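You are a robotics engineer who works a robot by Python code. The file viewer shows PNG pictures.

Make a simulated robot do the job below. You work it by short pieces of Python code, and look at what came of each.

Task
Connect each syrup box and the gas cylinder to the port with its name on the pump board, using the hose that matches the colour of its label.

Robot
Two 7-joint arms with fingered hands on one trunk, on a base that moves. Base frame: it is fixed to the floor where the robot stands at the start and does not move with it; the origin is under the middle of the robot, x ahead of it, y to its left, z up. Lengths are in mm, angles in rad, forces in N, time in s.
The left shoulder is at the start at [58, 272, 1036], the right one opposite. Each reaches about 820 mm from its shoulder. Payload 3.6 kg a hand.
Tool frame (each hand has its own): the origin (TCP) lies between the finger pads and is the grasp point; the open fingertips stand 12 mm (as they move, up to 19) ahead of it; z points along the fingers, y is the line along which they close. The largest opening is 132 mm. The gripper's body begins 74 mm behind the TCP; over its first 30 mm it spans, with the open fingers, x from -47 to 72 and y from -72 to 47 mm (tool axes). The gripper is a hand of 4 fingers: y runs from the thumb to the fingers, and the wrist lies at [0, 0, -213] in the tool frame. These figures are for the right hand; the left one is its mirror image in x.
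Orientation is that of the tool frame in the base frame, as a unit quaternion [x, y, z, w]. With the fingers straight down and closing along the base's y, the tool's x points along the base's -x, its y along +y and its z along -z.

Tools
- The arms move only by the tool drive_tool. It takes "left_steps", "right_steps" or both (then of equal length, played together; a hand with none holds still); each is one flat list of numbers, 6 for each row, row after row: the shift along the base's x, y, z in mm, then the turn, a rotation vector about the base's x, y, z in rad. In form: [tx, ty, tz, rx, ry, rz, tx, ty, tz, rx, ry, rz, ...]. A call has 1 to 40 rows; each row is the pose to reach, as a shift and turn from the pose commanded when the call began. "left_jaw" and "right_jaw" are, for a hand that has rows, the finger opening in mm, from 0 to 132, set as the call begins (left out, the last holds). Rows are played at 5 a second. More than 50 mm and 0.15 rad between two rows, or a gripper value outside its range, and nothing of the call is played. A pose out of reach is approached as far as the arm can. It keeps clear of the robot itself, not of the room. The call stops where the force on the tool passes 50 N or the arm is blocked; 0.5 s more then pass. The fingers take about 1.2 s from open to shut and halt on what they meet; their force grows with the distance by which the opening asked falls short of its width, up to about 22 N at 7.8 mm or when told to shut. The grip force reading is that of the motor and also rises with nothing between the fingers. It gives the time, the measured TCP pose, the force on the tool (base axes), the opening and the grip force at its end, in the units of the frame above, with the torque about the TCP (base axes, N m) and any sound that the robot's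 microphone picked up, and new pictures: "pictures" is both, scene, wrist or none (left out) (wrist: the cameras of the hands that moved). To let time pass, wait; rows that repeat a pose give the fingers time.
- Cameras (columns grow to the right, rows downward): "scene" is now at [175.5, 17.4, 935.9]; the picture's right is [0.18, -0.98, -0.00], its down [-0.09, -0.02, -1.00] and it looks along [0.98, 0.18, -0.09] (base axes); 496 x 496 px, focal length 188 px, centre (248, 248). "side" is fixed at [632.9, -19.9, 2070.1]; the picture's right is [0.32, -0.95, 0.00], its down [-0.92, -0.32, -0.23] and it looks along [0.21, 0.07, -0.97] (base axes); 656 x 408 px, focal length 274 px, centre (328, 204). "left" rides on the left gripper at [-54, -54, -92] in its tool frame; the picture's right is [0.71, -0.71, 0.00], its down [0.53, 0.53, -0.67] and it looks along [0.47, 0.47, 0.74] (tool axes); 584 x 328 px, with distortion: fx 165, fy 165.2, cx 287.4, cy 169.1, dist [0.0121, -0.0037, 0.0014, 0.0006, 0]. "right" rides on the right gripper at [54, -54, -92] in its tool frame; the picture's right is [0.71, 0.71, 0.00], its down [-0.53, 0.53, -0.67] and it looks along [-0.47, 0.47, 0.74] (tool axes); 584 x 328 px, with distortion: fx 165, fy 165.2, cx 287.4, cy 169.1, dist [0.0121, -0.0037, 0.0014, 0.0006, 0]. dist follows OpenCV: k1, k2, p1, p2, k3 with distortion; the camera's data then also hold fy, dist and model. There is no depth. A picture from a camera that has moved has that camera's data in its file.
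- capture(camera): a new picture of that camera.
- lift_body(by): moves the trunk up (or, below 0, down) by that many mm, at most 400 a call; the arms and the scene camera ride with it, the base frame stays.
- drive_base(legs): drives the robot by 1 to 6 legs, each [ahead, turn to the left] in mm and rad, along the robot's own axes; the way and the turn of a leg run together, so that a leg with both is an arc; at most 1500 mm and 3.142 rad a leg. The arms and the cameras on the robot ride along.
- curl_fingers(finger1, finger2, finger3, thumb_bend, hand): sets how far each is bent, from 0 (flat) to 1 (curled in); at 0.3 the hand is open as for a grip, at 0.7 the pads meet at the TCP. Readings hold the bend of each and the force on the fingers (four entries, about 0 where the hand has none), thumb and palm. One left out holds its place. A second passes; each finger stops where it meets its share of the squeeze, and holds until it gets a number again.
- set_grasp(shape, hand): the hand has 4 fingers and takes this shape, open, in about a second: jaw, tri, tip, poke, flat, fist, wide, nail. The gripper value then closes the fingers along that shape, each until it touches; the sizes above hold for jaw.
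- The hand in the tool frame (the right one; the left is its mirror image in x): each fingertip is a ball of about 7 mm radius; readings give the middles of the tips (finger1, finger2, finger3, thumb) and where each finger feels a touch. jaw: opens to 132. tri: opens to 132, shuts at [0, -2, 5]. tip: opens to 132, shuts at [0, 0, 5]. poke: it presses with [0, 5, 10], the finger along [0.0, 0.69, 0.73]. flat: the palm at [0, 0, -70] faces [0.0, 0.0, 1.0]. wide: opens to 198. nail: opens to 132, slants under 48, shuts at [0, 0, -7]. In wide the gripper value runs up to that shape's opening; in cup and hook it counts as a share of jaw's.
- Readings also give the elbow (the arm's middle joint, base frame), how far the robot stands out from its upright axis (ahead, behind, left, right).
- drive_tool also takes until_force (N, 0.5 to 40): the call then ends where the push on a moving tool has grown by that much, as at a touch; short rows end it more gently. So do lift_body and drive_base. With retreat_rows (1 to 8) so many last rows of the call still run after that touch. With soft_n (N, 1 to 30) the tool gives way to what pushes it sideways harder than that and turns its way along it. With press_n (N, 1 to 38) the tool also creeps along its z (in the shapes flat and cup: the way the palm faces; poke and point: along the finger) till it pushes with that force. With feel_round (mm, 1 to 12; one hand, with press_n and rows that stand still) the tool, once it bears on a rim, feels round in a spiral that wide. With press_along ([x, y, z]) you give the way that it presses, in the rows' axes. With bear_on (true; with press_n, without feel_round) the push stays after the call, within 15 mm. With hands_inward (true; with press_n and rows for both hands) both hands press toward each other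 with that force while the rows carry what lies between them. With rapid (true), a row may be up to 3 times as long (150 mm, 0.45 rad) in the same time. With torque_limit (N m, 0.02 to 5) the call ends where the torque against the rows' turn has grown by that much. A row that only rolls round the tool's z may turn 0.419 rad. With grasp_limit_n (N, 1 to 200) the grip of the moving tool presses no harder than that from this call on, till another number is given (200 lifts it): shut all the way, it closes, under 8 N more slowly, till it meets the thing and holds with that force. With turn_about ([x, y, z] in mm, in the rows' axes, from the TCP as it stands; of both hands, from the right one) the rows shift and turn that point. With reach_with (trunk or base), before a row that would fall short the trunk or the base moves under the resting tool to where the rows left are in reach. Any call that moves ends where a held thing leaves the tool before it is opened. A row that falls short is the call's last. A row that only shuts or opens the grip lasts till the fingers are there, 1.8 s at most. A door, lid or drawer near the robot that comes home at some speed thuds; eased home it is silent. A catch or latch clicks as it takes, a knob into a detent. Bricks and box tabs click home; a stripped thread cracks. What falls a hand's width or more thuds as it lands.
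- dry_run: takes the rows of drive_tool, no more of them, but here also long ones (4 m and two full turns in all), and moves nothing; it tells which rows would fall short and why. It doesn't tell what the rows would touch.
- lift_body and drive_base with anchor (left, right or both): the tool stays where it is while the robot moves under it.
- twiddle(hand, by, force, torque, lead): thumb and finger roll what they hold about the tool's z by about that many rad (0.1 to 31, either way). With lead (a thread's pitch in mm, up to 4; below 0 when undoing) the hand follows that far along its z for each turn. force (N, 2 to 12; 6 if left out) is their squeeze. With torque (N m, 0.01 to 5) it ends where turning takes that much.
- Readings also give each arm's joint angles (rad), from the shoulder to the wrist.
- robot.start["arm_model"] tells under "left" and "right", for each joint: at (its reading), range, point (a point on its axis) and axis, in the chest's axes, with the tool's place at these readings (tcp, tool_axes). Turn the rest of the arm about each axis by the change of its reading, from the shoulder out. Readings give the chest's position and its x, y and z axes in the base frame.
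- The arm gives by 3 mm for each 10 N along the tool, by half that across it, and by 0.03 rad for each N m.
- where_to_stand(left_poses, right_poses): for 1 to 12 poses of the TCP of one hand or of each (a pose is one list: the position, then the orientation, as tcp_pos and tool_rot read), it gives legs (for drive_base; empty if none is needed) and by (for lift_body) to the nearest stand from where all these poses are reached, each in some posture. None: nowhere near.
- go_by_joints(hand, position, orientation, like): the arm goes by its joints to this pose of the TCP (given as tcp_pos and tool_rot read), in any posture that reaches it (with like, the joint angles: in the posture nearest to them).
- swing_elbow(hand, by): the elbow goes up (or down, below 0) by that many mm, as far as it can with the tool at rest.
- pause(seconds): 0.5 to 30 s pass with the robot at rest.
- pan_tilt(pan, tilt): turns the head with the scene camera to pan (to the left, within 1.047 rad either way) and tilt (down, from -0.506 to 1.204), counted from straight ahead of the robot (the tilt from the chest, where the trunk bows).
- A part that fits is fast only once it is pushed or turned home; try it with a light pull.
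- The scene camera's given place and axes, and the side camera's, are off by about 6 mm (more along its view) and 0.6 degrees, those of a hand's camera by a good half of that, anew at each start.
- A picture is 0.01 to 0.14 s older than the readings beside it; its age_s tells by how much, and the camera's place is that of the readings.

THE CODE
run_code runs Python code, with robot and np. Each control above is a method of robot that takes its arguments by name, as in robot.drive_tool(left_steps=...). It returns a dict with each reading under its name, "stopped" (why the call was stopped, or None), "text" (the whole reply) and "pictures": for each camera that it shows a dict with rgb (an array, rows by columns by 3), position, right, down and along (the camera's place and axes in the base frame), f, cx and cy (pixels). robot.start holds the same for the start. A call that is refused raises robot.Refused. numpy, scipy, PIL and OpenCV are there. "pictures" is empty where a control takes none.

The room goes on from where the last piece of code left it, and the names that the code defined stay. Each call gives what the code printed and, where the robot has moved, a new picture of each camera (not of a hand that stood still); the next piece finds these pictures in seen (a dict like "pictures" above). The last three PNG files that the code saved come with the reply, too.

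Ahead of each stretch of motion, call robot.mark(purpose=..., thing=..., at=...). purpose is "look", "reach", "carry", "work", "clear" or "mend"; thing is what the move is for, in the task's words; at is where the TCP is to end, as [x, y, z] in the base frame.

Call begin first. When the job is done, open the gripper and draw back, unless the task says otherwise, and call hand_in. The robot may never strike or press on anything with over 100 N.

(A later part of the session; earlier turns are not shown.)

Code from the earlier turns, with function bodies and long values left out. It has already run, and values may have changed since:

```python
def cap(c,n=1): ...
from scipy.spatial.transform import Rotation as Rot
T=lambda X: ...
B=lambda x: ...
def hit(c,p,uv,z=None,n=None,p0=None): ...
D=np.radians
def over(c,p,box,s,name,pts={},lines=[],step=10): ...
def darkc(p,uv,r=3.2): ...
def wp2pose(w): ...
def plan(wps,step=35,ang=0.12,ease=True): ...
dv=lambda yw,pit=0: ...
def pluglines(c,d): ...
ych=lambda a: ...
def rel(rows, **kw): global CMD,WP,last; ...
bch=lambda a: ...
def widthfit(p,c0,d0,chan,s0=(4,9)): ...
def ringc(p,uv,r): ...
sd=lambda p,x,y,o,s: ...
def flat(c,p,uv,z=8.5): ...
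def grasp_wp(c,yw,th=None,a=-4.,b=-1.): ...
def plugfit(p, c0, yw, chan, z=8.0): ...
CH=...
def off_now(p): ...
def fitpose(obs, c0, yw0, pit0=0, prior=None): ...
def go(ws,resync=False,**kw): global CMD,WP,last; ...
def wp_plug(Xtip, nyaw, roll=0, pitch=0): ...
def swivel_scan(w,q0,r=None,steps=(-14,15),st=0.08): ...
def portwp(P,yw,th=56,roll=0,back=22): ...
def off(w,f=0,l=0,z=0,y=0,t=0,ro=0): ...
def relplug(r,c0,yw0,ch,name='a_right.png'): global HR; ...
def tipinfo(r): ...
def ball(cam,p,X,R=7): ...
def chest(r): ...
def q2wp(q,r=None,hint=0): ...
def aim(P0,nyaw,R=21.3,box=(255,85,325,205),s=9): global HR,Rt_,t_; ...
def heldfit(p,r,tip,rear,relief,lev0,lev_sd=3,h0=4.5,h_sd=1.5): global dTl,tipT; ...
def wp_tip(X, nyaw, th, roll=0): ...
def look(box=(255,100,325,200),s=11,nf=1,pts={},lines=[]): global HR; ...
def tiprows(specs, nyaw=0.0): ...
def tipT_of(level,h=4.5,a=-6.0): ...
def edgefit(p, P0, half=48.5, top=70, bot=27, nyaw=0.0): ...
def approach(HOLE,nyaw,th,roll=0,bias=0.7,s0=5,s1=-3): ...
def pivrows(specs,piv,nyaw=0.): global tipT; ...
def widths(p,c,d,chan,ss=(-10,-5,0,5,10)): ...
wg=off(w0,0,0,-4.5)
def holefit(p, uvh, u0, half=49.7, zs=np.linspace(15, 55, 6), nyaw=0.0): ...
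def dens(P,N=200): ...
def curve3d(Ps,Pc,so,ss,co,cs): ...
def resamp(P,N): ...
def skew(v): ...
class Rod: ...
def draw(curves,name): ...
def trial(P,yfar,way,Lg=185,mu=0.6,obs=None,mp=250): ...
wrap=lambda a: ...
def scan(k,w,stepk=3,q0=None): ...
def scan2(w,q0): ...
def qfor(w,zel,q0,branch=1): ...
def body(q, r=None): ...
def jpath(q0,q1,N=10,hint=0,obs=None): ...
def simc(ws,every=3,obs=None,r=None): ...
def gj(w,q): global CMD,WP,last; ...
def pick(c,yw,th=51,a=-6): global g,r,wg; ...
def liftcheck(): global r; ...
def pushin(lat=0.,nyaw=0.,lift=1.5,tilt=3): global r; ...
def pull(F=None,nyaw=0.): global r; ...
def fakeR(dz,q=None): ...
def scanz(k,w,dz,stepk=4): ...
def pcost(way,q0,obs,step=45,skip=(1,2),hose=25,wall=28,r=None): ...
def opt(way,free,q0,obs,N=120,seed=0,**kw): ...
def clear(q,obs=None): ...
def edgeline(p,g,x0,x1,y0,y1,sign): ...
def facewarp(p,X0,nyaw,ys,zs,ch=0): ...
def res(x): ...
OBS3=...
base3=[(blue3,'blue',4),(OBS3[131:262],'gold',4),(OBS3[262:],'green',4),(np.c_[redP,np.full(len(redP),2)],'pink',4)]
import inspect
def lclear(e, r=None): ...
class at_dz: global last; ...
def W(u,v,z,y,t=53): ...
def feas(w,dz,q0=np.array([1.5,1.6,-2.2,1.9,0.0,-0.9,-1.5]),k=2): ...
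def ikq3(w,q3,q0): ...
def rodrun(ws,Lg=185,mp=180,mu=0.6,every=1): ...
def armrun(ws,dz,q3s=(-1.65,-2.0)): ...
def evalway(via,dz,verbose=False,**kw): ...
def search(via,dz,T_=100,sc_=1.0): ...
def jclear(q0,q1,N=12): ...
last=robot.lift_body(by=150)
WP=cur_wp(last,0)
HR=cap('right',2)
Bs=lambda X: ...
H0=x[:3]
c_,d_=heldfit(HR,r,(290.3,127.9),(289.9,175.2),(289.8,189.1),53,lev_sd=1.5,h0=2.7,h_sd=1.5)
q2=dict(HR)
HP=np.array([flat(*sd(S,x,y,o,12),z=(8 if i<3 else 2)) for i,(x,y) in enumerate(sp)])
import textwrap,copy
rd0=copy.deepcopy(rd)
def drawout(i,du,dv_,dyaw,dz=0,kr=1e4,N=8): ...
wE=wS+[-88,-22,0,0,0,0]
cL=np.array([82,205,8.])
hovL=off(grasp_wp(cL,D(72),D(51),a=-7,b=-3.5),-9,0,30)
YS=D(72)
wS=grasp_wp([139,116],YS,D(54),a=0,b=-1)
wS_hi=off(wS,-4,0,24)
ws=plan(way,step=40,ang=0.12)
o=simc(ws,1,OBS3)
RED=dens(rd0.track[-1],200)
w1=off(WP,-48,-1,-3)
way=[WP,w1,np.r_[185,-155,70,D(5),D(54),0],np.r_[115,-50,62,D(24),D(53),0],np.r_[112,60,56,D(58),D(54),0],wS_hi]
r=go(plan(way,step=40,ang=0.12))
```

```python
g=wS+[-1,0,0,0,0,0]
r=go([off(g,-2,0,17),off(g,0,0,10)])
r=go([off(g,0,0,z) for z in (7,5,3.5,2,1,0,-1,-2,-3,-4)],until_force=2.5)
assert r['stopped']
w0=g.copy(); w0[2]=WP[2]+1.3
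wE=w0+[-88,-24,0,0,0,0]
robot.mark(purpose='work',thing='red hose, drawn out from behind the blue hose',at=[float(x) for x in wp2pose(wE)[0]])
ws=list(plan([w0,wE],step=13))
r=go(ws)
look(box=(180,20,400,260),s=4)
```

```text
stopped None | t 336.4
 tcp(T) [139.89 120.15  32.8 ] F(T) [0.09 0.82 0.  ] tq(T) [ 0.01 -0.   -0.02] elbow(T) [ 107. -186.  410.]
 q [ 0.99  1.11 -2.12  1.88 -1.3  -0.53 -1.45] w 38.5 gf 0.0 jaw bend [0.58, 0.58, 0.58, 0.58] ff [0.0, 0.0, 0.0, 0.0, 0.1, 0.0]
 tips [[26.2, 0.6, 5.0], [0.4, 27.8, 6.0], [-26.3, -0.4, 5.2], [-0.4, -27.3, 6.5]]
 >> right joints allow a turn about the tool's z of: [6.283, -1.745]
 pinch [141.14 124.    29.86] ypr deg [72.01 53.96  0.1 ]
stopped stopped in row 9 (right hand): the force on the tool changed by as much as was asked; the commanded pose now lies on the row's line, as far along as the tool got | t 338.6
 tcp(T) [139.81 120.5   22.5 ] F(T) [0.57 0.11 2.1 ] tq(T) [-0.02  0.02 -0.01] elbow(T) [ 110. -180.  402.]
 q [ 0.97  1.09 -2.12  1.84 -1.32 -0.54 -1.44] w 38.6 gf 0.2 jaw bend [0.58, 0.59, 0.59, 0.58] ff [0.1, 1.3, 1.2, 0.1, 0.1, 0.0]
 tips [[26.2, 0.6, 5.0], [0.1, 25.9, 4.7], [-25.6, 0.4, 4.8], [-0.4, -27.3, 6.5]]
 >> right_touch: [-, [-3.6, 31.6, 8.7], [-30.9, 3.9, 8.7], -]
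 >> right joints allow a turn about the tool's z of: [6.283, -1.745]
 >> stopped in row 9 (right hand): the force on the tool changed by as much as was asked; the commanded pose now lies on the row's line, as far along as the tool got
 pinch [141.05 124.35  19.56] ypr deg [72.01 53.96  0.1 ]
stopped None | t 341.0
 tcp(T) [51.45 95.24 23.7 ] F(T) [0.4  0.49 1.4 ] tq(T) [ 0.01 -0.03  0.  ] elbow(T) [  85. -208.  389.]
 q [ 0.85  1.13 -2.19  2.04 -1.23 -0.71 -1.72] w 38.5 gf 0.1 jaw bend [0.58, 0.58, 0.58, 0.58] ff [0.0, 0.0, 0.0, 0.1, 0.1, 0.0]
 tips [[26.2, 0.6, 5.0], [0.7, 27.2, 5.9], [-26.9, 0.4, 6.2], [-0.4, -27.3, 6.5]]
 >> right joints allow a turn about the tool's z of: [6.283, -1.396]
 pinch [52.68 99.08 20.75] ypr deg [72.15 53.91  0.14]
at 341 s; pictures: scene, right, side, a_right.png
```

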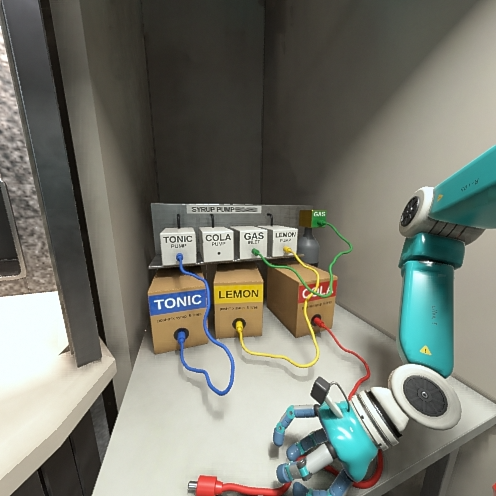

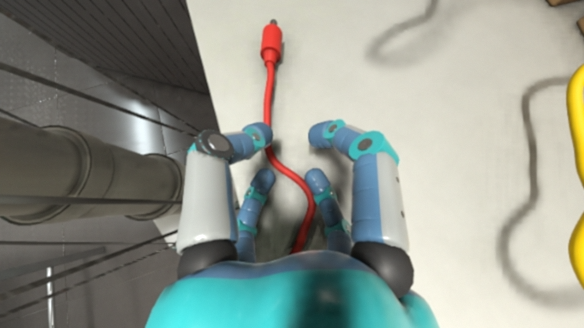

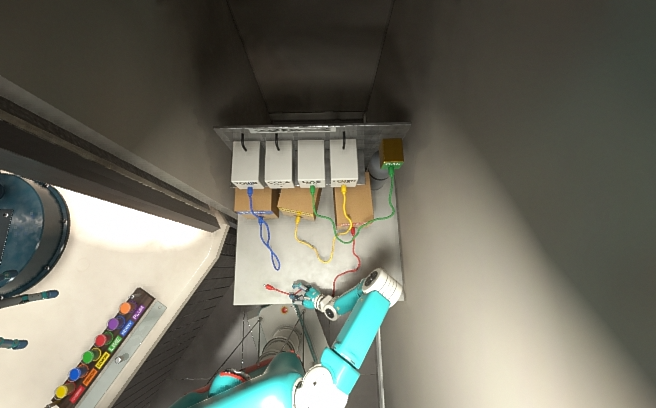

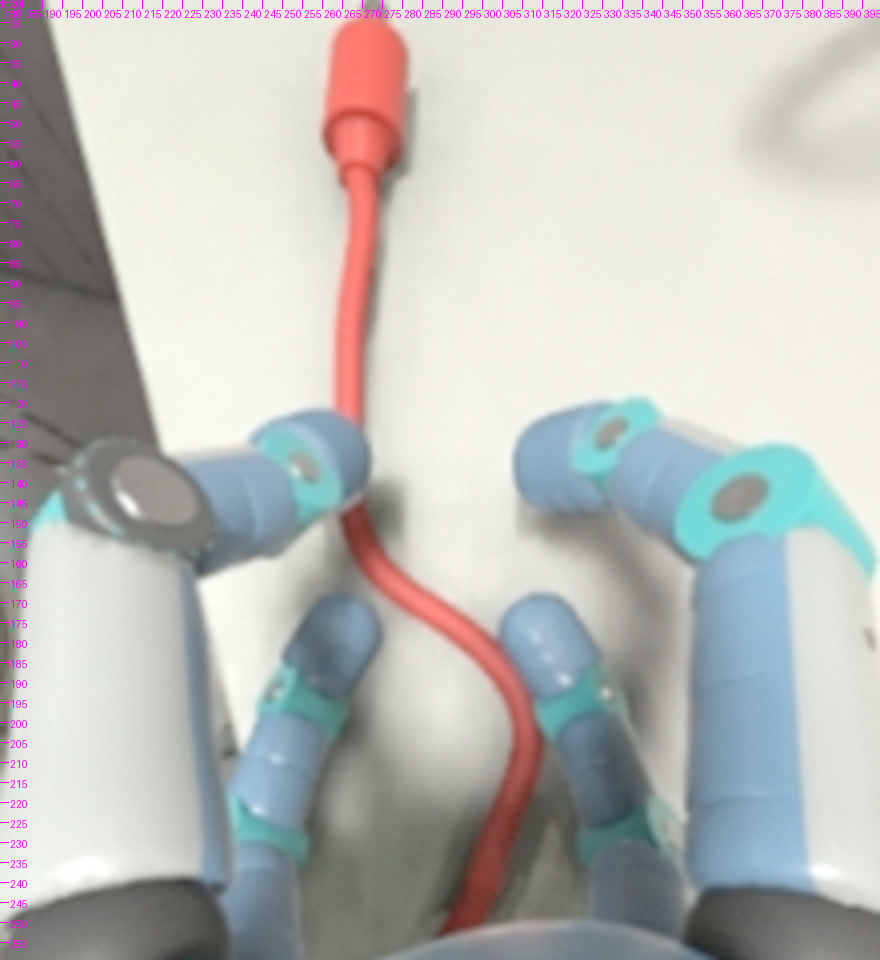

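```python
pa=flat('right',HR,(273.8,21.5),8); pb=flat('right',HR,(269.8,54),8); pc=flat('right',HR,(269.2,64),8); print(pa,pb,pc)
S=seen['side']; print(flat('side',S,(270.5,287.7),8))
yL=np.arctan2(*(pa-pc)[[1,0]]); cL=pb+13.25*np.array([np.cos(yL),np.sin(yL),0]); print(cL,np.degrees(yL))
cL2,yL2=plugfit(HR,cL,yL,CH['r'])
hovL=off(grasp_wp(cL,yL,D(51),a=-7,b=-3.5),-9,0,30)
ws=plan([WP,off(WP,3,0,14),off(hovL,-30,0,2),hovL],step=28); simc(ws,1,OBS3);
```

```text
[ 79.45 246.57   8.  ] [ 64.24 209.98   8.  ] [ 60.42 199.19   8.  ]
[ 70.02 210.64   8.  ]
[ 69.18 222.27   8.  ] 68.12132246913612
 plug [ 68.75 219.88   8.  ] yaw 69.9 widths [19.5 19.2 18.8 18.7 18.3]
0 [ 53. 102.  31.] [ 0.87  1.14 -2.18  2.06 -1.21 -0.7  -1.73] err0.000 el [  88. -210.  394.] {'hose': 94, 'box': 247, 'wall': 104, 'table': 32}
1 [ 54. 122.  42.] [ 0.91  1.12 -2.17  2.12 -1.05 -0.72 -1.85] err0.000 el [  96. -199.  396.] {'hose': 79, 'box': 246, 'wall': 115, 'table': 44}
2 [ 55. 147.  46.] [ 0.94  1.05 -2.16  2.15 -0.88 -0.77 -1.95] err0.000 el [ 107. -179.  390.] {'hose': 68, 'box': 241, 'wall': 135, 'table': 49}
3 [ 55. 172.  48.] [ 0.98  0.97 -2.15  2.16 -0.74 -0.82 -2.01] err0.000 el [ 117. -155.  383.] {'hose': 62, 'box': 229, 'wall': 158, 'table': 52}
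4 [ 57. 197.  48.] [ 1.    0.9  -2.12  2.14 -0.65 -0.85 -2.04] err0.000 el [ 124. -133.  378.] {'hose': 60, 'box': 220, 'wall': 181, 'table': 53}
5 [ 64. 210.  47.] [ 1.02  0.87 -2.11  2.11 -0.61 -0.84 -2.04] err0.000 el [ 128. -121.  377.] {'hose': 54, 'box': 216, 'wall': 193, 'table': 51}
6 [ 67. 216.  46.] [ 1.03  0.85 -2.1   2.1  -0.59 -0.83 -2.04] err0.000 el [ 129. -116.  376.] {'hose': 52, 'box': 215, 'wall': 197, 'table': 51}
at 341 s; pictures: none, as the robot has not moved
```

```python
cL=np.array([69,219,8.]); yL=D(69)
hovL=off(grasp_wp(cL,yL,D(51),a=-7,b=-3.5),-9,0,30)
robot.mark(purpose='reach',thing='red hose, loose plug',at=[float(x) for x in wp2pose(grasp_wp(cL,yL,D(51),a=-6,b=-3.5))[0]])
r=go(plan([WP,off(WP,1,-1,13),off(hovL,-35,0,2),hovL],step=28))
HR=cap('right',2)
c,yw=plugfit(HR,cL,yL,CH['r'])
over('right',HR,(250,100,330,210),9,'a_right.png',{},pluglines(B(c),dv(yw)),10)
```

```text
stopped None | t 342.8
 tcp(T) [ 64.89 208.78  49.1 ] F(T) [ 1.   -0.48  0.3 ] tq(T) [-0.01 -0.02 -0.03] elbow(T) [ 125. -128.  378.]
 q [ 0.99  0.89 -2.07  2.1  -0.61 -0.78 -2.07] w 38.5 gf 0.1 jaw bend [0.58, 0.58, 0.58, 0.58] ff [0.0, 0.0, 0.0, 0.1, 0.1, 0.1]
 tips [[26.2, 0.6, 5.0], [0.7, 27.2, 5.9], [-26.9, 0.4, 6.2], [-0.4, -27.3, 6.5]]
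 >> right joints allow a turn about the tool's z of: [6.283, -1.396]
 pinch [ 66.26 212.42  45.96] ypr deg [69.46 51.15  0.09]
 plug [ 69.04 216.17   8.  ] yaw 68.3 widths [18.8 18.5 18.8 18.8 18.6]
at 343 s; pictures: scene, right, side, a_right.png
```

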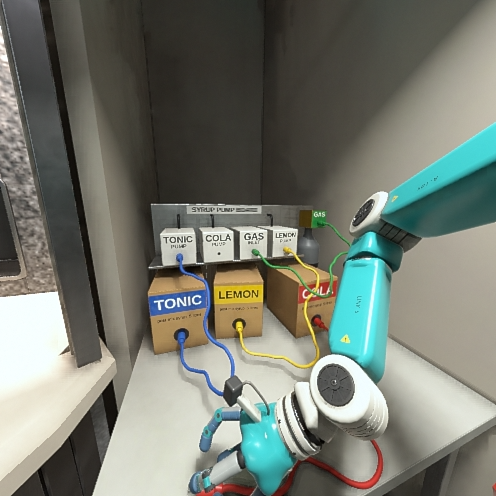

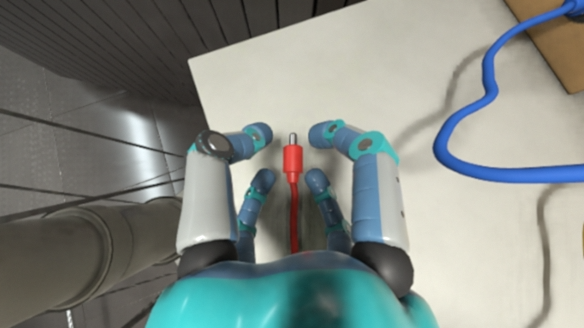

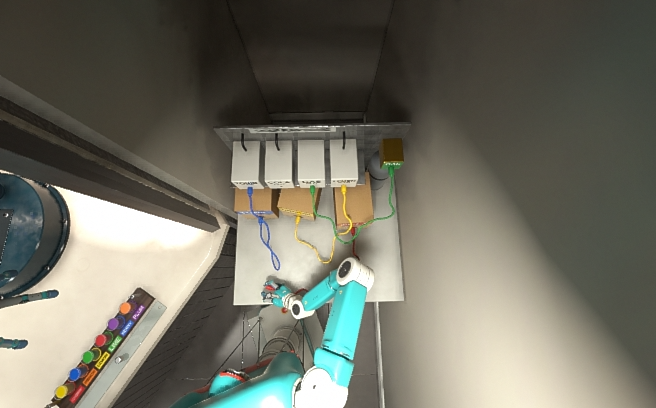

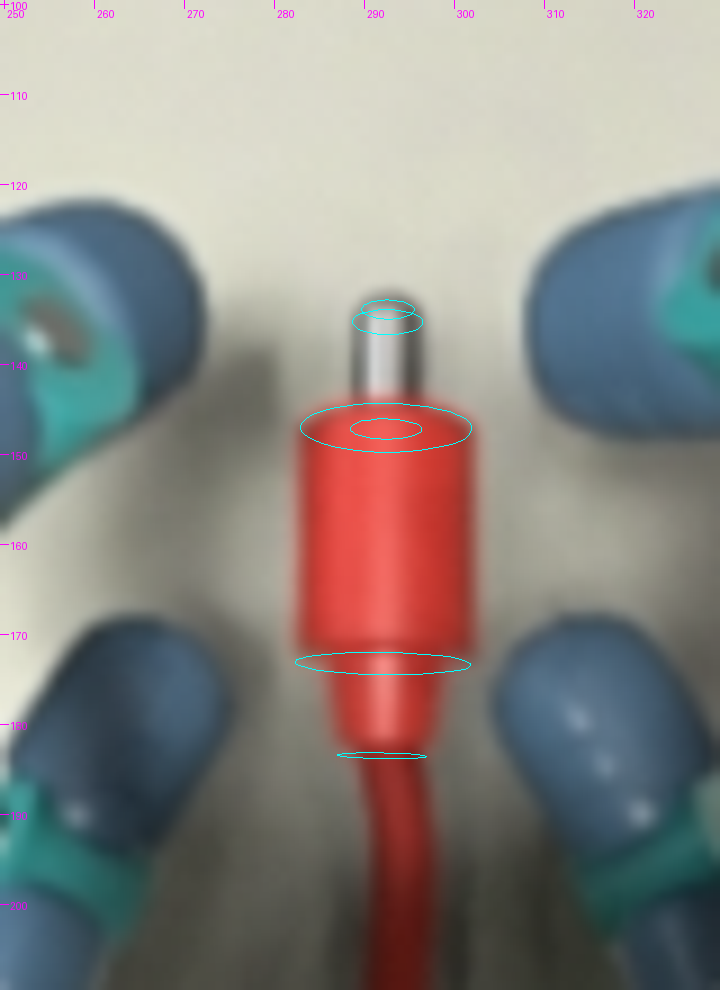

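```python
yw=D(68.9); c=c+0.5*np.array([np.cos(yw),np.sin(yw),0])
pick(c,yw)
```

```text
[ 71.97 221.17  15.92   1.2    0.89   0.  ]
stopped None | t 343.7
 tcp(T) [ 70.46 216.84  32.1 ] F(T) [ 0.37 -0.14  0.  ] tq(T) [ 0.02 -0.04 -0.01] elbow(T) [ 122. -119.  363.]
 q [ 0.96  0.84 -2.05  2.02 -0.62 -0.77 -2.05] w 38.5 gf 0.0 jaw bend [0.58, 0.58, 0.58, 0.58] ff [0.0, 0.0, 0.0, 0.1, 0.0, 0.0]
 tips [[26.2, 0.6, 5.0], [0.7, 27.2, 5.9], [-26.9, 0.4, 6.2], [-0.4, -27.3, 6.5]]
 >> right joints allow a turn about the tool's z of: [6.283, -1.396]
 pinch [ 71.85 220.48  28.96] ypr deg [68.97 51.12  0.16]
stopped stopped in row 6 (right hand): the force on the tool changed by as much as was asked; the commanded pose now lies on the row's line, as far along as the tool got | t 345.4
 tcp(T) [ 70.33 216.78  22.2 ] F(T) [-0.19  0.92  2.1 ] tq(T) [-0.02  0.02  0.01] elbow(T) [ 119. -118.  358.]
 q [ 0.95  0.83 -2.04  1.99 -0.64 -0.75 -2.04] w 38.6 gf 0.0 jaw bend [0.58, 0.58, 0.58, 0.58] ff [0.1, 0.9, 1.3, 0.0, 0.1, 0.0]
 tips [[26.2, 0.6, 5.0], [0.0, 25.7, 5.4], [-26.5, -0.6, 5.2], [-0.4, -27.3, 6.5]]
 >> right_touch: [-, [-4.2, 31.2, 9.1], [-31.5, 4.3, 9.1], -]
 >> right joints allow a turn about the tool's z of: [6.283, -1.396]
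 >> stopped in row 6 (right hand): the force on the tool changed by as much as was asked; the commanded pose now lies on the row's line, as far along as the tool got
 pinch [ 71.71 220.42  19.06] ypr deg [69.07 51.11  0.11]
stopped None | t 346.3
 tcp(T) [ 69.81 217.4   21.3 ] F(T) [ 0.21 -1.15  6.2 ] tq(T) [-0.06  0.01  0.  ] elbow(T) [ 120. -118.  358.]
 q [ 0.95  0.83 -2.04  1.99 -0.63 -0.76 -2.05] w 39.5 gf 0.0 jaw bend [0.58, 0.59, 0.59, 0.58] ff [0.0, 2.9, 3.5, 0.1, 0.0, 0.0]
 tips [[26.2, 0.6, 5.0], [0.0, 25.7, 3.6], [-25.6, -0.4, 4.4], [-0.4, -27.3, 6.5]]
 >> right_touch: [-, [-4.7, 30.5, 9.9], [-29.9, 4.3, 7.8], -]
 >> right joints allow a turn about the tool's z of: [6.283, -1.396]
 pinch [ 71.23 221.02  18.16] ypr deg [68.94 51.06 -0.39]
stopped None | t 348.1
 tcp(T) [ 70.2  217.58  18.9 ] F(T) [-0.17 -0.47  4.  ] tq(T) [ 0.06 -0.01  0.02] elbow(T) [ 118. -120.  354.]
 q [ 0.94  0.82 -2.04  1.98 -0.64 -0.76 -2.04] w 15.1 gf 16.0 jaw bend [0.71, 0.63, 0.63, 0.68] ff [11.3, 18.3, 18.9, 0.0, 11.2, 0.0]
 tips [[6.5, -0.8, 1.7], [-0.4, 18.6, 6.2], [-18.3, -0.2, 5.8], [0.7, -6.1, 2.2]]
 >> right_mean force: [0.32, -0.34, 4.63]
 >> right_touch: [[5.0, 1.0, 6.0], [-1.5, 16.5, 5.5], [-15.5, 1.5, 4.9], [-0.7, -2.6, 4.1]]
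 >> right joints allow a turn about the tool's z of: [6.283, -1.396]
 pinch [ 71.63 221.21  15.77] ypr deg [68.82 51.21 -0.4 ]
 tips x',y',z [[5.2, 4.0, 1.7], [-13.4, 12.9, 6.2], [-12.8, -13.1, 5.8], [4.8, -3.8, 2.2]] lower dist 26.0
at 348 s; pictures: scene, right, side, a_right.png
```

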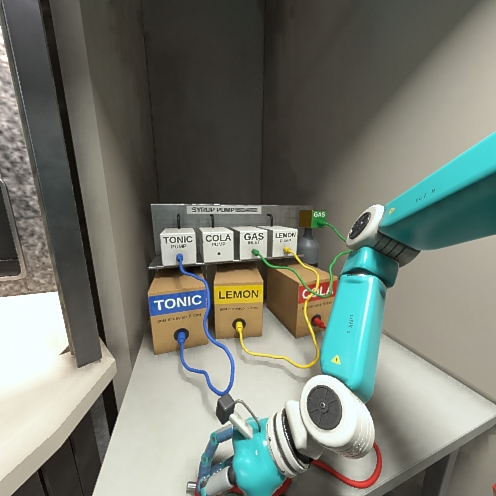

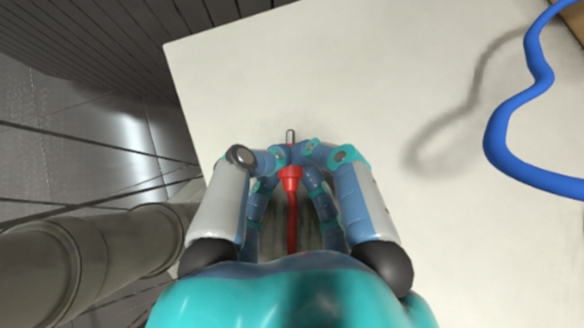

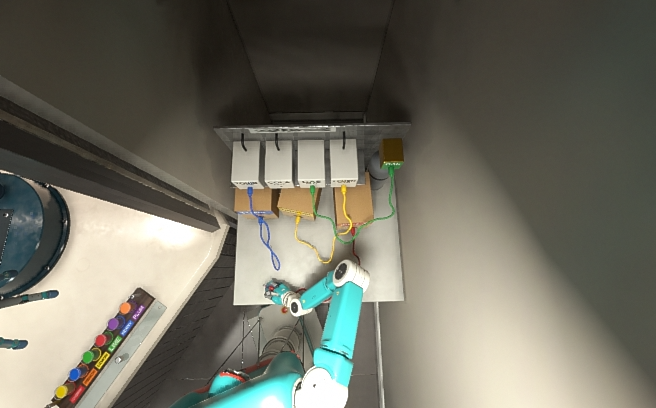

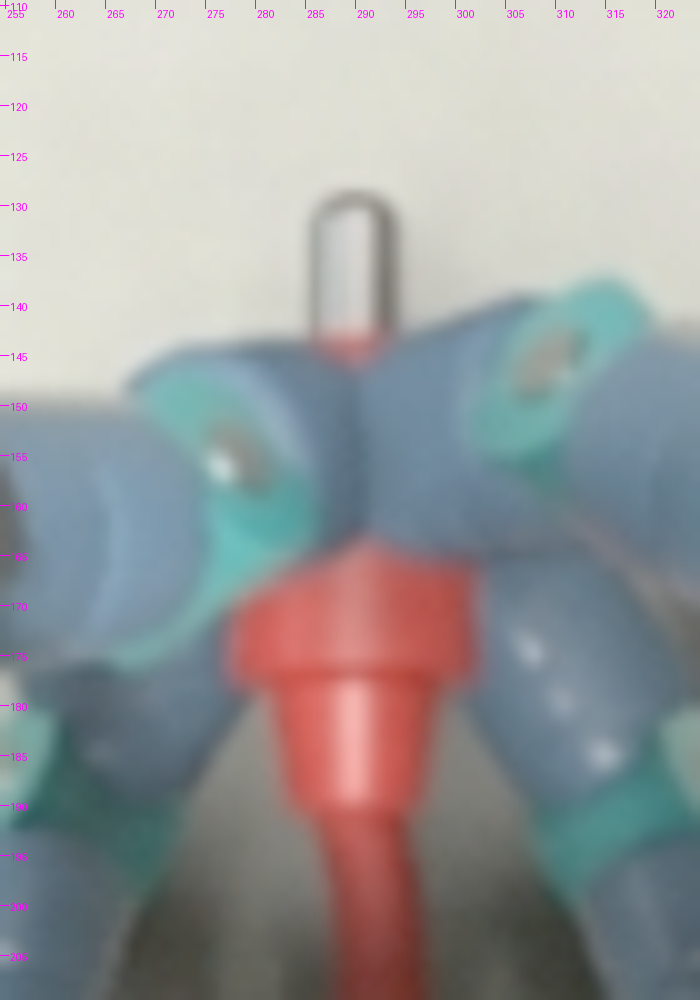

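```python
P=np.array([460.5,129,256.5]); nyaw=0.
tipT,dTl=tipT_of(54,h=3,a=-6.3); OFF=0
wpre=wp_tip(B(P+[-15,0,5]),nyaw,D(56)); print(wpre)
way=[off(wg,0,0,12),W(78,195,90,60,52),W(135,140,185,38,53),W(270,118,255,12,55),off(wpre,-35,-1,1),wpre]
ws=plan(way,step=36,ang=0.11); o=simc(ws,1,OBS3)
s=drawout(24,-92,-24,0,kr=1e2); s.obs=OBS3; tr=[]; Rl=s.R[-1].copy(); y_l=np.arctan2(Rl[1,0],Rl[0,0])
for w in plan([wg]+way+[off(wpre,28,0,-5)],step=18,ang=0.08,ease=False):
    cc=w[:3]-grasp_wp([0,0],w[3],w[4],a=-6,b=-8)[:3]; cc[2]=max(cc[2],7.6)
    s.fix=(cc,Rot.from_rotvec([0,0,w[3]]).as_matrix()); s.step(s.p0,s.R0); tr.append(np.vstack([s.p0,s.X]))
draw(base3[:3]+[(t,'pink',1) for t in tr[::4]]+[(tr[-1],'red',3)],'m.png')
print([round(np.linalg.norm(dens(t,150)[:,None]-OBS3[None],axis=2).min()) for t in tr[::2]],[round(t[:,0].min()) for t in tr[::2]])
```

```text
[420.62 129.   268.21   0.     0.98   0.  ]
0 [ 72. 218.  40.] [ 0.98  0.86 -2.05  2.06 -0.6  -0.8  -2.06] err0.000 el [ 123. -123.  368.] {'hose': 48, 'box': 214, 'wall': 191, 'table': 44}
1 [ 75. 208.  72.] [ 1.01  0.92 -2.05  2.19 -0.54 -0.88 -2.09] err0.000 el [ 126. -135.  387.] {'hose': 41, 'box': 225, 'wall': 179, 'table': 76}
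2 [ 80. 197. 104.] [ 1.04  0.99 -2.04  2.31 -0.48 -0.98 -2.11] err0.000 el [ 126. -148.  404.] {'hose': 32, 'box': 237, 'wall': 166, 'table': 107}
3 [ 90. 181. 132.] [ 1.07  1.06 -2.03  2.41 -0.43 -1.06 -2.11] err0.000 el [ 124. -162.  421.] {'hose': 25, 'box': 251, 'wall': 152, 'table': 136}
4 [104. 165. 158.] [ 1.1   1.13 -2.01  2.49 -0.36 -1.13 -2.09] err0.000 el [ 121. -176.  439.] {'hose': 20, 'box': 249, 'wall': 138, 'table': 161}
5 [122. 150. 181.] [ 1.15  1.18 -1.99  2.51 -0.29 -1.19 -2.06] err0.045 el [ 119. -184.  459.] {'hose': 18, 'box': 225, 'wall': 130, 'table': 179}
6 [142. 140. 201.] [ 1.22  1.22 -1.98  2.51 -0.19 -1.25 -2.01] err0.093 el [ 119. -185.  479.] {'hose': 35, 'box': 196, 'wall': 129, 'table': 197}
7 [167. 133. 221.] [ 1.31  1.24 -1.97  2.51 -0.08 -1.29 -1.97] err0.094 el [ 121. -183.  499.] {'hose': 60, 'box': 174, 'wall': 132, 'table': 218}
8 [194. 126. 240.] [ 1.38  1.26 -1.94  2.51  0.05 -1.31 -1.94] err0.045 el [ 121. -181.  517.] {'hose': 76, 'box': 162, 'wall': 135, 'table': 239}
9 [224. 122. 255.] [ 1.44  1.26 -1.9   2.48  0.17 -1.31 -1.93] err0.000 el [ 121. -178.  530.] {'hose': 75, 'box': 150, 'wall': 139, 'table': 256}
10 [257. 119. 265.] [ 1.47  1.25 -1.86  2.4   0.27 -1.31 -1.92] err0.000 el [ 124. -171.  538.] {'hose': 64, 'box': 126, 'wall': 146, 'table': 265}
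11 [291. 119. 268.] [ 1.49  1.21 -1.84  2.28  0.34 -1.3  -1.92] err0.000 el [ 130. -159.  539.] {'hose': 53, 'box': 100, 'wall': 158, 'table': 267}
12 [324. 122. 269.] [ 1.5   1.15 -1.82  2.15  0.41 -1.29 -1.92] err0.000 el [ 138. -143.  537.] {'hose': 43, 'box': 77, 'wall': 175, 'table': 267}
13 [358. 126. 269.] [ 1.51  1.1  -1.8   2.    0.47 -1.26 -1.94] err0.000 el [ 144. -127.  534.] {'hose': 39, 'box': 61, 'wall': 191, 'table': 267}
14 [392. 128. 269.] [ 1.51  1.07 -1.8   1.87  0.5  -1.19 -1.98] err0.000 el [ 148. -117.  532.] {'hose': 46, 'box': 42, 'wall': 202, 'table': 267}
15 [412. 129. 269.] [ 1.51  1.05 -1.8   1.78  0.52 -1.13 -2.02] err0.000 el [ 150. -111.  530.] {'hose': 50, 'box': 22, 'wall': 207, 'table': 267}
16 [421. 129. 268.] [ 1.51  1.04 -1.8   1.74  0.53 -1.11 -2.03] err0.000 el [ 150. -109.  528.] {'hose': 53, 'box': 14, 'wall': 209, 'table': 266}
24 [137. 115.   1.] 99 (-92, -24, 0) held [ 65. 214.  75.] free [ 65. 214.  76.] clear [49, 48] hose umin 3.0
[95, 93, 84, 64, 47, 46, 61, 74, 63, 52, 39, 26, 16, 13, 13, 14] [4, 2, 0, -1, -2, 1, 8, 20, 36, 56, 78, 102, 129, 152, 154, 158]
at 348 s; pictures: m.png
```

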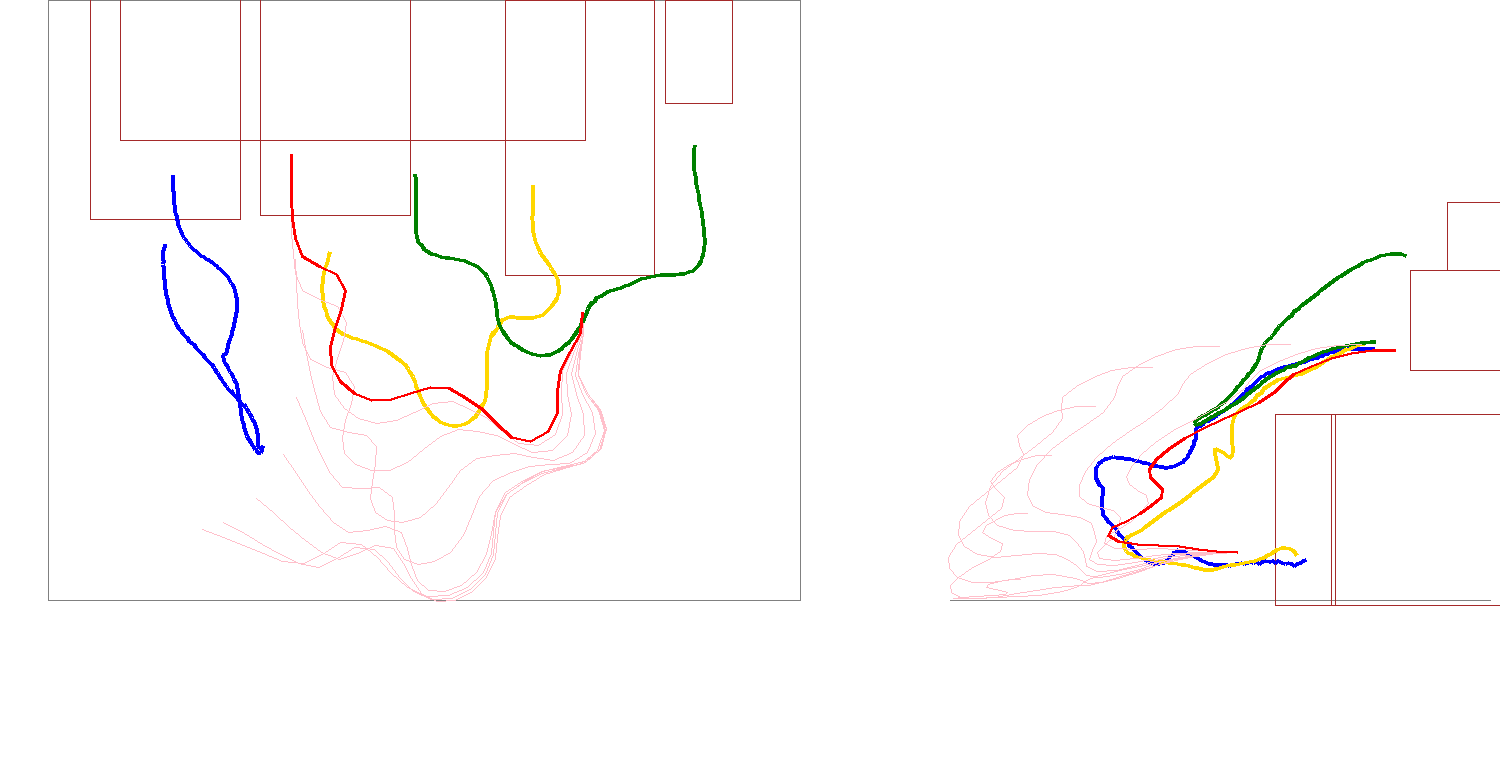

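```python
q0=np.array(last['right_joint angles'])
def hosesim(way,name='m.png'):
    s=copy.deepcopy(s_after); tr=[]
    for w in plan([wg]+list(way)+[off(wpre,28,0,-5)],step=18,ang=0.08,ease=False):
        cc=w[:3]-grasp_wp([0,0],w[3],w[4],a=-6,b=-8)[:3]; cc[2]=max(cc[2],7.6)
        s.fix=(cc,Rot.from_rotvec([0,0,w[3]]).as_matrix()); s.step(s.p0,s.R0); tr.append(np.vstack([s.p0,s.X]))
    draw(base3[:3]+[(t,'pink',1) for t in tr[::4]]+[(tr[-1],'red',3)],name)
    print([round(np.linalg.norm(dens(t,150)[:,None]-np.array(base3[0][0])[None],axis=2).min()) for t in tr[::2]],[round(t[:,0].min()) for t in tr[::2]],[round(t[:,2].min()) for t in tr[::2]])
s_after=drawout(24,-92,-24,0,kr=1e2)
way0=[off(wg,0,0,12),W(90,140,70,58,51),W(190,90,140,38,50),W(310,110,235,14,53),off(wpre,-30,-2,0),wpre]
way1,_=opt(way0,[1,2,3],q0,OBS3[::2],N=160,step=40,skip=(0,2),hose=28,wall=35)
ws=plan(way1,step=36,ang=0.11); o=simc(ws,1,OBS3); hosesim(way1)
```

```text
24 [137. 115.   1.] 99 (-92, -24, 0) held [ 65. 214.  75.] free [ 65. 214.  76.] clear [49, 48] hose umin 3.0
(np.float64(22.18145139030334), {'m': np.float64(0.1578945546208037), 'wall': 95, 'hose': 28, 'box': 40}, array([ 1.45,  1.05, -1.72,  1.75,  0.52, -1.13, -2.08]))
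[[ 72. 221.  27.  69.  51.   0.]
 [ 98. 143.  71.  58.  49.   0.]
 [187.  65. 132.  25.  48.   0.]
 [332. 108. 225.   6.  56.   0.]
 [391. 127. 268.   0.  56.   0.]
 [421. 129. 268.   0.  56.   0.]]
0 [ 75. 209.  33.] [ 0.96  0.88 -2.05  2.05 -0.62 -0.78 -2.05] err0.000 el [ 121. -128.  368.] {'hose': 45, 'box': 216, 'wall': 185, 'table': 38}
1 [ 83. 179.  49.] [ 0.98  0.98 -2.07  2.13 -0.61 -0.8  -2.05] err0.000 el [ 118. -153.  387.] {'hose': 35, 'box': 230, 'wall': 160, 'table': 56}
2 [ 94. 150.  66.] [ 0.99  1.08 -2.08  2.21 -0.59 -0.83 -2.04] err0.000 el [ 112. -177.  407.] {'hose': 29, 'box': 242, 'wall': 137, 'table': 74}
3 [108. 126.  82.] [ 1.    1.16 -2.08  2.27 -0.56 -0.88 -2.02] err0.000 el [ 105. -195.  423.] {'hose': 27, 'box': 245, 'wall': 118, 'table': 90}
4 [122. 107.  92.] [ 1.    1.21 -2.07  2.3  -0.52 -0.93 -1.99] err0.000 el [  99. -207.  433.] {'hose': 31, 'box': 232, 'wall': 107, 'table': 100}
5 [136.  91. 101.] [ 1.    1.25 -2.05  2.33 -0.46 -0.98 -1.96] err0.000 el [  95. -215.  441.] {'hose': 39, 'box': 216, 'wall': 99, 'table': 110}
6 [151.  77. 110.] [ 1.01  1.28 -2.03  2.35 -0.4  -1.04 -1.93] err0.000 el [  94. -219.  448.] {'hose': 47, 'box': 198, 'wall': 95, 'table': 119}
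7 [170.  68. 121.] [ 1.04  1.29 -2.    2.36 -0.3  -1.09 -1.91] err0.000 el [  94. -219.  456.] {'hose': 55, 'box': 180, 'wall': 95, 'table': 130}
8 [195.  65. 137.] [ 1.1   1.3  -1.96  2.35 -0.17 -1.13 -1.9 ] err0.000 el [  99. -214.  467.] {'hose': 62, 'box': 162, 'wall': 100, 'table': 146}
9 [224.  71. 156.] [ 1.16  1.28 -1.92  2.32 -0.05 -1.16 -1.89] err0.000 el [ 107. -205.  476.] {'hose': 70, 'box': 134, 'wall': 111, 'table': 162}
10 [253.  80. 173.] [ 1.21  1.25 -1.88  2.28  0.04 -1.19 -1.89] err0.000 el [ 115. -193.  482.] {'hose': 71, 'box': 106, 'wall': 123, 'table': 178}
11 [282.  90. 191.] [ 1.25  1.22 -1.84  2.22  0.12 -1.22 -1.89] err0.000 el [ 123. -180.  488.] {'hose': 54, 'box': 77, 'wall': 136, 'table': 193}
12 [310. 100. 209.] [ 1.3   1.18 -1.81  2.15  0.2  -1.23 -1.9 ] err0.000 el [ 130. -166.  495.] {'hose': 40, 'box': 53, 'wall': 151, 'table': 209}
13 [338. 110. 229.] [ 1.36  1.15 -1.77  2.06  0.3  -1.23 -1.93] err0.000 el [ 136. -152.  503.] {'hose': 33, 'box': 39, 'wall': 165, 'table': 227}
14 [362. 119. 253.] [ 1.41  1.11 -1.74  1.99  0.41 -1.24 -1.97] err0.000 el [ 142. -138.  514.] {'hose': 36, 'box': 45, 'wall': 181, 'table': 251}
15 [391. 127. 268.] [ 1.45  1.08 -1.72  1.87  0.49 -1.21 -2.02] err0.000 el [ 147. -124.  520.] {'hose': 46, 'box': 43, 'wall': 196, 'table': 266}
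16 [412. 129. 268.] [ 1.45  1.05 -1.72  1.78  0.51 -1.15 -2.06] err0.000 el [ 149. -117.  519.] {'hose': 50, 'box': 22, 'wall': 203, 'table': 266}
17 [421. 129. 268.] [ 1.45  1.05 -1.72  1.75  0.52 -1.13 -2.08] err0.000 el [ 150. -115.  518.] {'hose': 53, 'box': 14, 'wall': 205, 'table': 266}
[116, 92, 74, 64, 66, 77, 91, 104, 107, 101, 94, 83, 75, 68, 63, 68] [3, -4, -13, -17, -19, -17, -11, 5, 29, 49, 71, 96, 119, 139, 153, 156] [1, 1, 0, 0, 0, 1, 1, 1, 5, 12, 17, 22, 30, 40, 47, 47]
at 348 s; pictures: m.png
```

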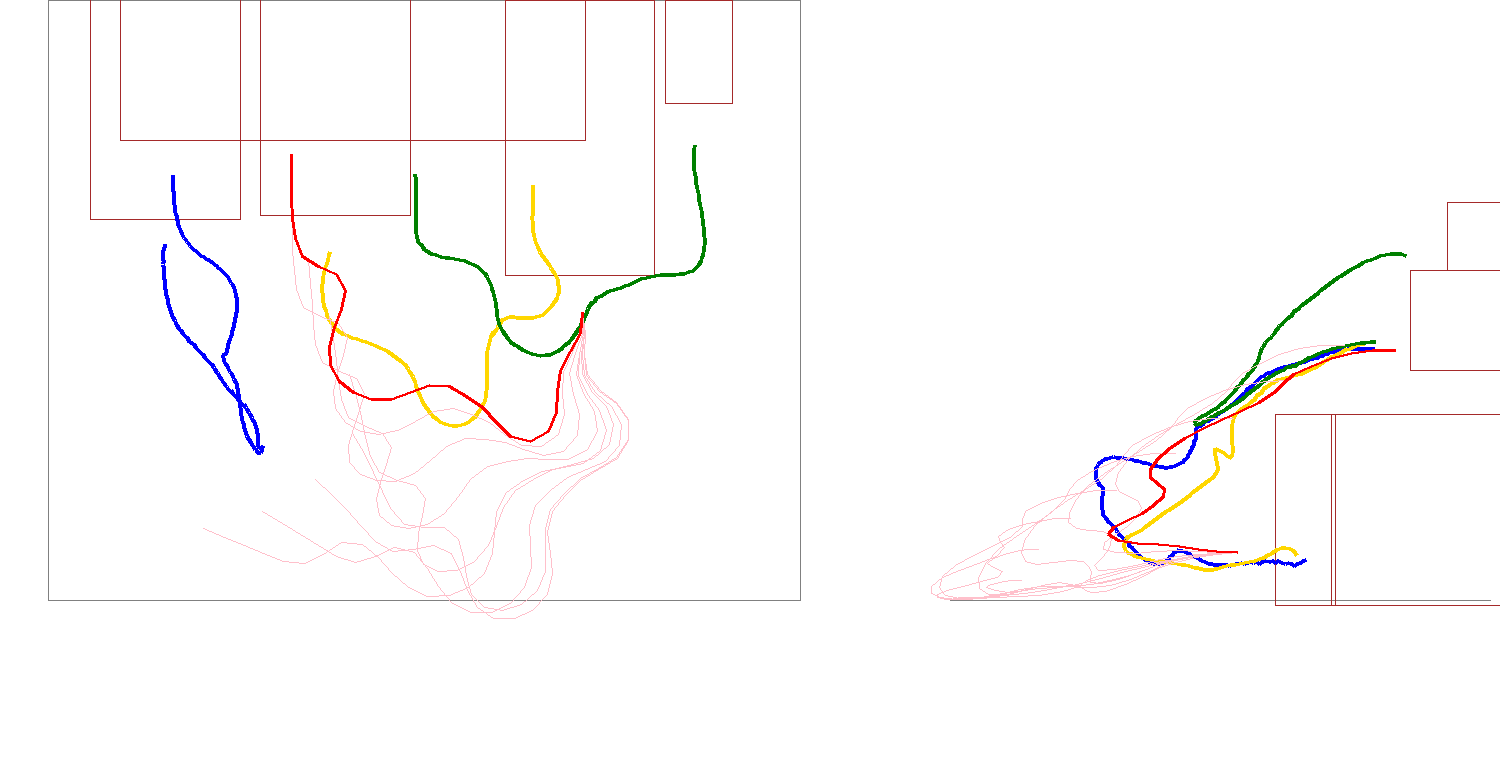

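```python
robot.mark(purpose='carry',thing='red hose plug to the COLA pump',at=[float(x) for x in wp2pose(wpre)[0]])
liftcheck()
r=go(plan(way1,step=34,ang=0.11)); tipinfo(r)
look(box=(245,90,335,210),s=9)
```

```text
stopped None | t 349.1
 tcp(T) [ 69.52 216.34  30.5 ] F(T) [0.13 0.06 0.7 ] tq(T) [ 0.02  0.02 -0.03] elbow(T) [ 121. -118.  361.]
 q [ 0.96  0.84 -2.05  2.02 -0.61 -0.77 -2.06] w 15.7 gf 15.7 jaw bend [0.72, 0.63, 0.63, 0.68] ff [0.1, 20.3, 20.1, 0.0, 0.0, 0.0]
 tips [[6.2, 0.7, 1.3], [-0.3, 18.8, 4.7], [-18.3, -0.2, 5.8], [0.7, -6.1, 2.2]]
 >> right_touch: [-, [-2.5, 15.9, 5.0], [-16.3, 1.9, 4.6], -]
 >> right joints allow a turn about the tool's z of: [6.283, -1.396]
 pinch [ 70.93 219.96  27.35] ypr deg [68.99 51.02 -0.3 ]
 tips x',y',z [[3.9, 4.9, 1.3], [-13.5, 13.1, 4.7], [-12.8, -13.1, 5.8], [4.8, -3.8, 2.2]] lower dist 26.2
stopped None | t 353.4
 tcp(T) [415.79 129.83 269.6 ] F(T) [ 0.02 -0.22 -0.4 ] tq(T) [ 0.02 -0.02  0.02] elbow(T) [ 149. -116.  517.]
 q [ 1.45  1.04 -1.71  1.75  0.52 -1.13 -2.09] w 15.8 gf 15.6 jaw bend [0.72, 0.63, 0.63, 0.68] ff [0.0, 20.9, 20.0, 0.0, 0.0, 0.0]
 tips [[6.2, 0.7, 1.3], [-0.3, 18.8, 4.7], [-18.3, -0.2, 5.8], [-0.6, -4.1, 2.9]]
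 >> right_touch: [-, [-1.9, 15.4, 5.2], [-15.7, 2.1, 4.8], -]
 >> right joints allow a turn about the tool's z of: [6.283, -1.396]
 pinch [419.92 129.82 266.78] ypr deg [ 0.04 55.71 -0.24]
 tips x',y',z [[3.9, 4.9, 1.3], [-13.5, 13.1, 4.7], [-12.8, -13.1, 5.8], [2.5, -3.3, 2.9]] lower dist 26.2
at 354 s; pictures: scene, right, side, a_right.png
```

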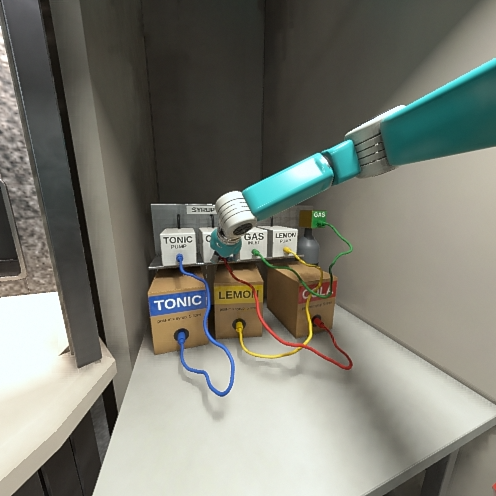

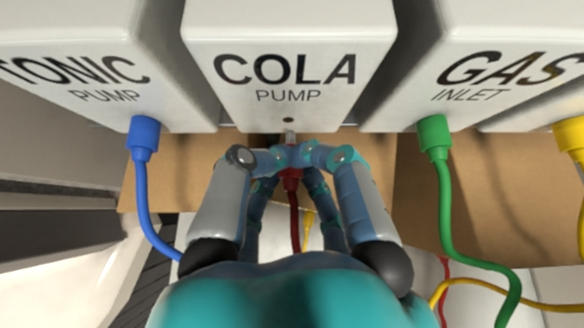

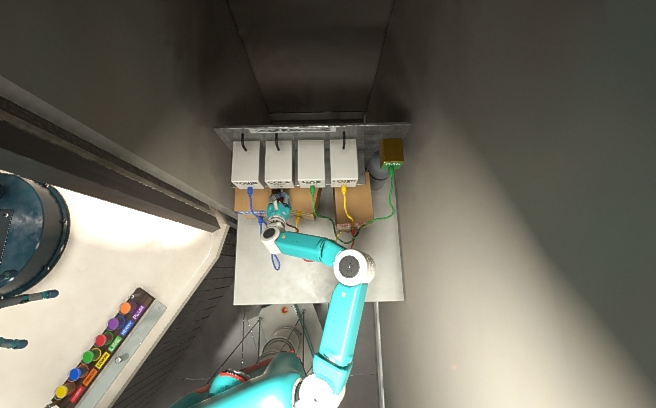

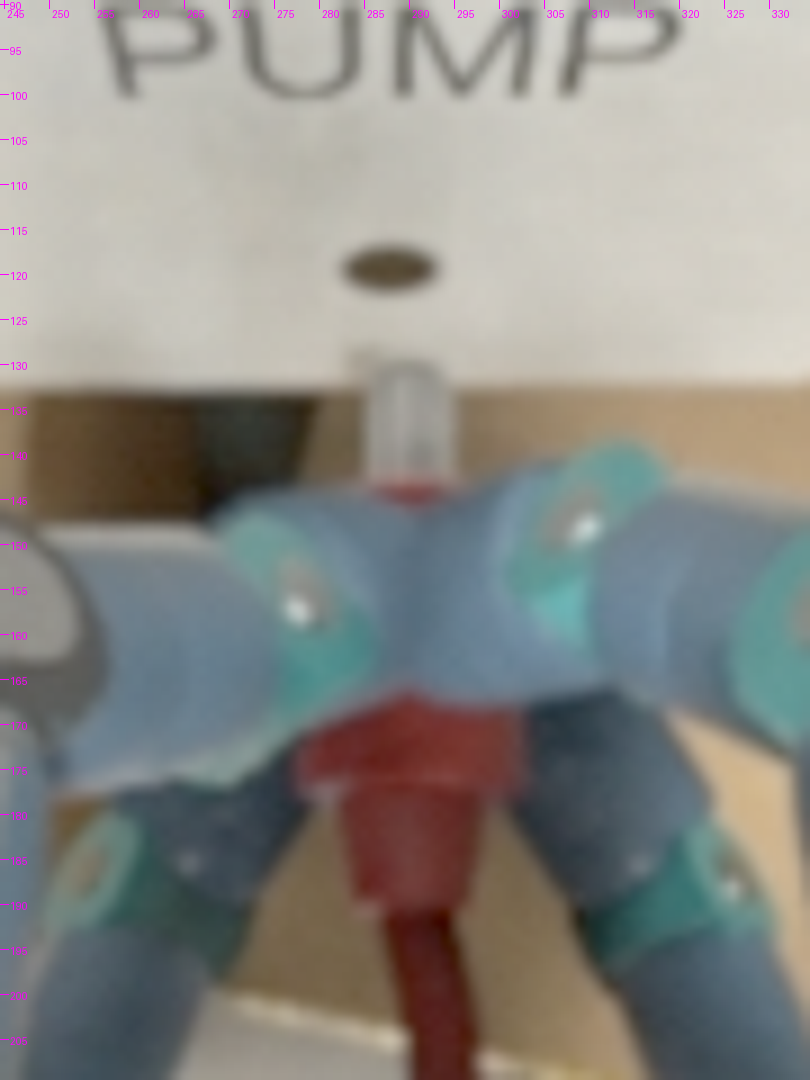

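```python
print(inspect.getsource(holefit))
uvh=darkc(HR,(288.2,119.9),r=6); print(uvh)
H0=holefit(HR,uvh,460.5,zs=np.linspace(-5,50,8)); print(H0)
print(T(hit('right',HR,uvh,n=dv(0),p0=B(P))))
c_,d_=heldfit(HR,r,(290.4,131.0),(290.6,177.2),(290.6,190.8),53,lev_sd=1.5,h0=2.7,h_sd=1.5)
q2=dict(HR); q2['rgb']=(255*(HR['rgb']/255.)**0.6).astype(np.uint8)
over('right',q2,(265,110,315,200),12,'a_right.png',{},pluglines(c_,d_),5)
```

```text
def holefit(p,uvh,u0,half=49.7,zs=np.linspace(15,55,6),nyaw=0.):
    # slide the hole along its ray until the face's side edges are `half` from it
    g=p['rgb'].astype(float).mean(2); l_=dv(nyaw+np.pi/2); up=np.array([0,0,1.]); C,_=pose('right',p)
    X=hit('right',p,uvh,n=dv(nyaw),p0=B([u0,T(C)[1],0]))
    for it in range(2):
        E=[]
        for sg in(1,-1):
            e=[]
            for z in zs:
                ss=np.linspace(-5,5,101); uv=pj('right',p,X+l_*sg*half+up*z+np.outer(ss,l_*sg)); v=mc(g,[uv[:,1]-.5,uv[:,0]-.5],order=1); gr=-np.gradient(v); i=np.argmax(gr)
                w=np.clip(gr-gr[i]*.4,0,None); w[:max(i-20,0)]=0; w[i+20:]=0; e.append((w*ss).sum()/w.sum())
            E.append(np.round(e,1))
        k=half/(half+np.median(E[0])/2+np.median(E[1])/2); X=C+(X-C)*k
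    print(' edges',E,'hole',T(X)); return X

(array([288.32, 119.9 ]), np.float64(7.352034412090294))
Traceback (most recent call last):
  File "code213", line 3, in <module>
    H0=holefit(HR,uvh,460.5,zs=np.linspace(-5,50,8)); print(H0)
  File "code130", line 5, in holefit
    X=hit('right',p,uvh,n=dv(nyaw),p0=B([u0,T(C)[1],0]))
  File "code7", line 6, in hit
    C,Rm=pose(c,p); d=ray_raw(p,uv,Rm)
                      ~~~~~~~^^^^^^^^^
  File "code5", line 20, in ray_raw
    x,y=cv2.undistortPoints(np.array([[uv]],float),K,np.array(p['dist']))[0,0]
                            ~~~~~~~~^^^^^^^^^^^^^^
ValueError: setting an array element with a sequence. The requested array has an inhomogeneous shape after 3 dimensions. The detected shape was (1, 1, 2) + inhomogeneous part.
at 354 s; pictures: none, as the robot has not moved
```

```python
uvh=uvh[0]
H0=holefit(HR,uvh,460.5,zs=np.linspace(-5,50,8))
print(T(hit('right',HR,uvh,n=dv(0),p0=B(P))))
c_,d_=heldfit(HR,r,(290.4,131.0),(290.6,177.2),(290.6,190.8),53,lev_sd=1.5,h0=2.7,h_sd=1.5)
q2=dict(HR); q2['rgb']=(255*(HR['rgb']/255.)**0.6).astype(np.uint8)
over('right',q2,(265,110,315,200),12,'a_right.png',{'h':H0},pluglines(c_,d_),5)
```

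```text
edges [array([-0.1, -0. , -0.1, -0. , -0.1, -0.1, -0.1, -0. ]), array([-0.2, -0.1, -0.1,  0.1,  0. ,  0.1,  0. ,  0.1])] hole [459.46 130.12 255.94]
[460.5  130.11 254.15]
 centre [420.04 128.46 258.87] yaw -0.1 pitch 1.3 sd [0.38 0.23 1.09 0.57 1.25] res [ 0.  -0.8 -0.   1.3  0.  -0.5 -0.9  1. ]
 tipT [ 5.2  -5.81 32.33] level 54.496519757338966 pinch a -6.950654606223063 tip(T) [447.29 128.4  259.48]
at 354 s; pictures: a_right.png
```

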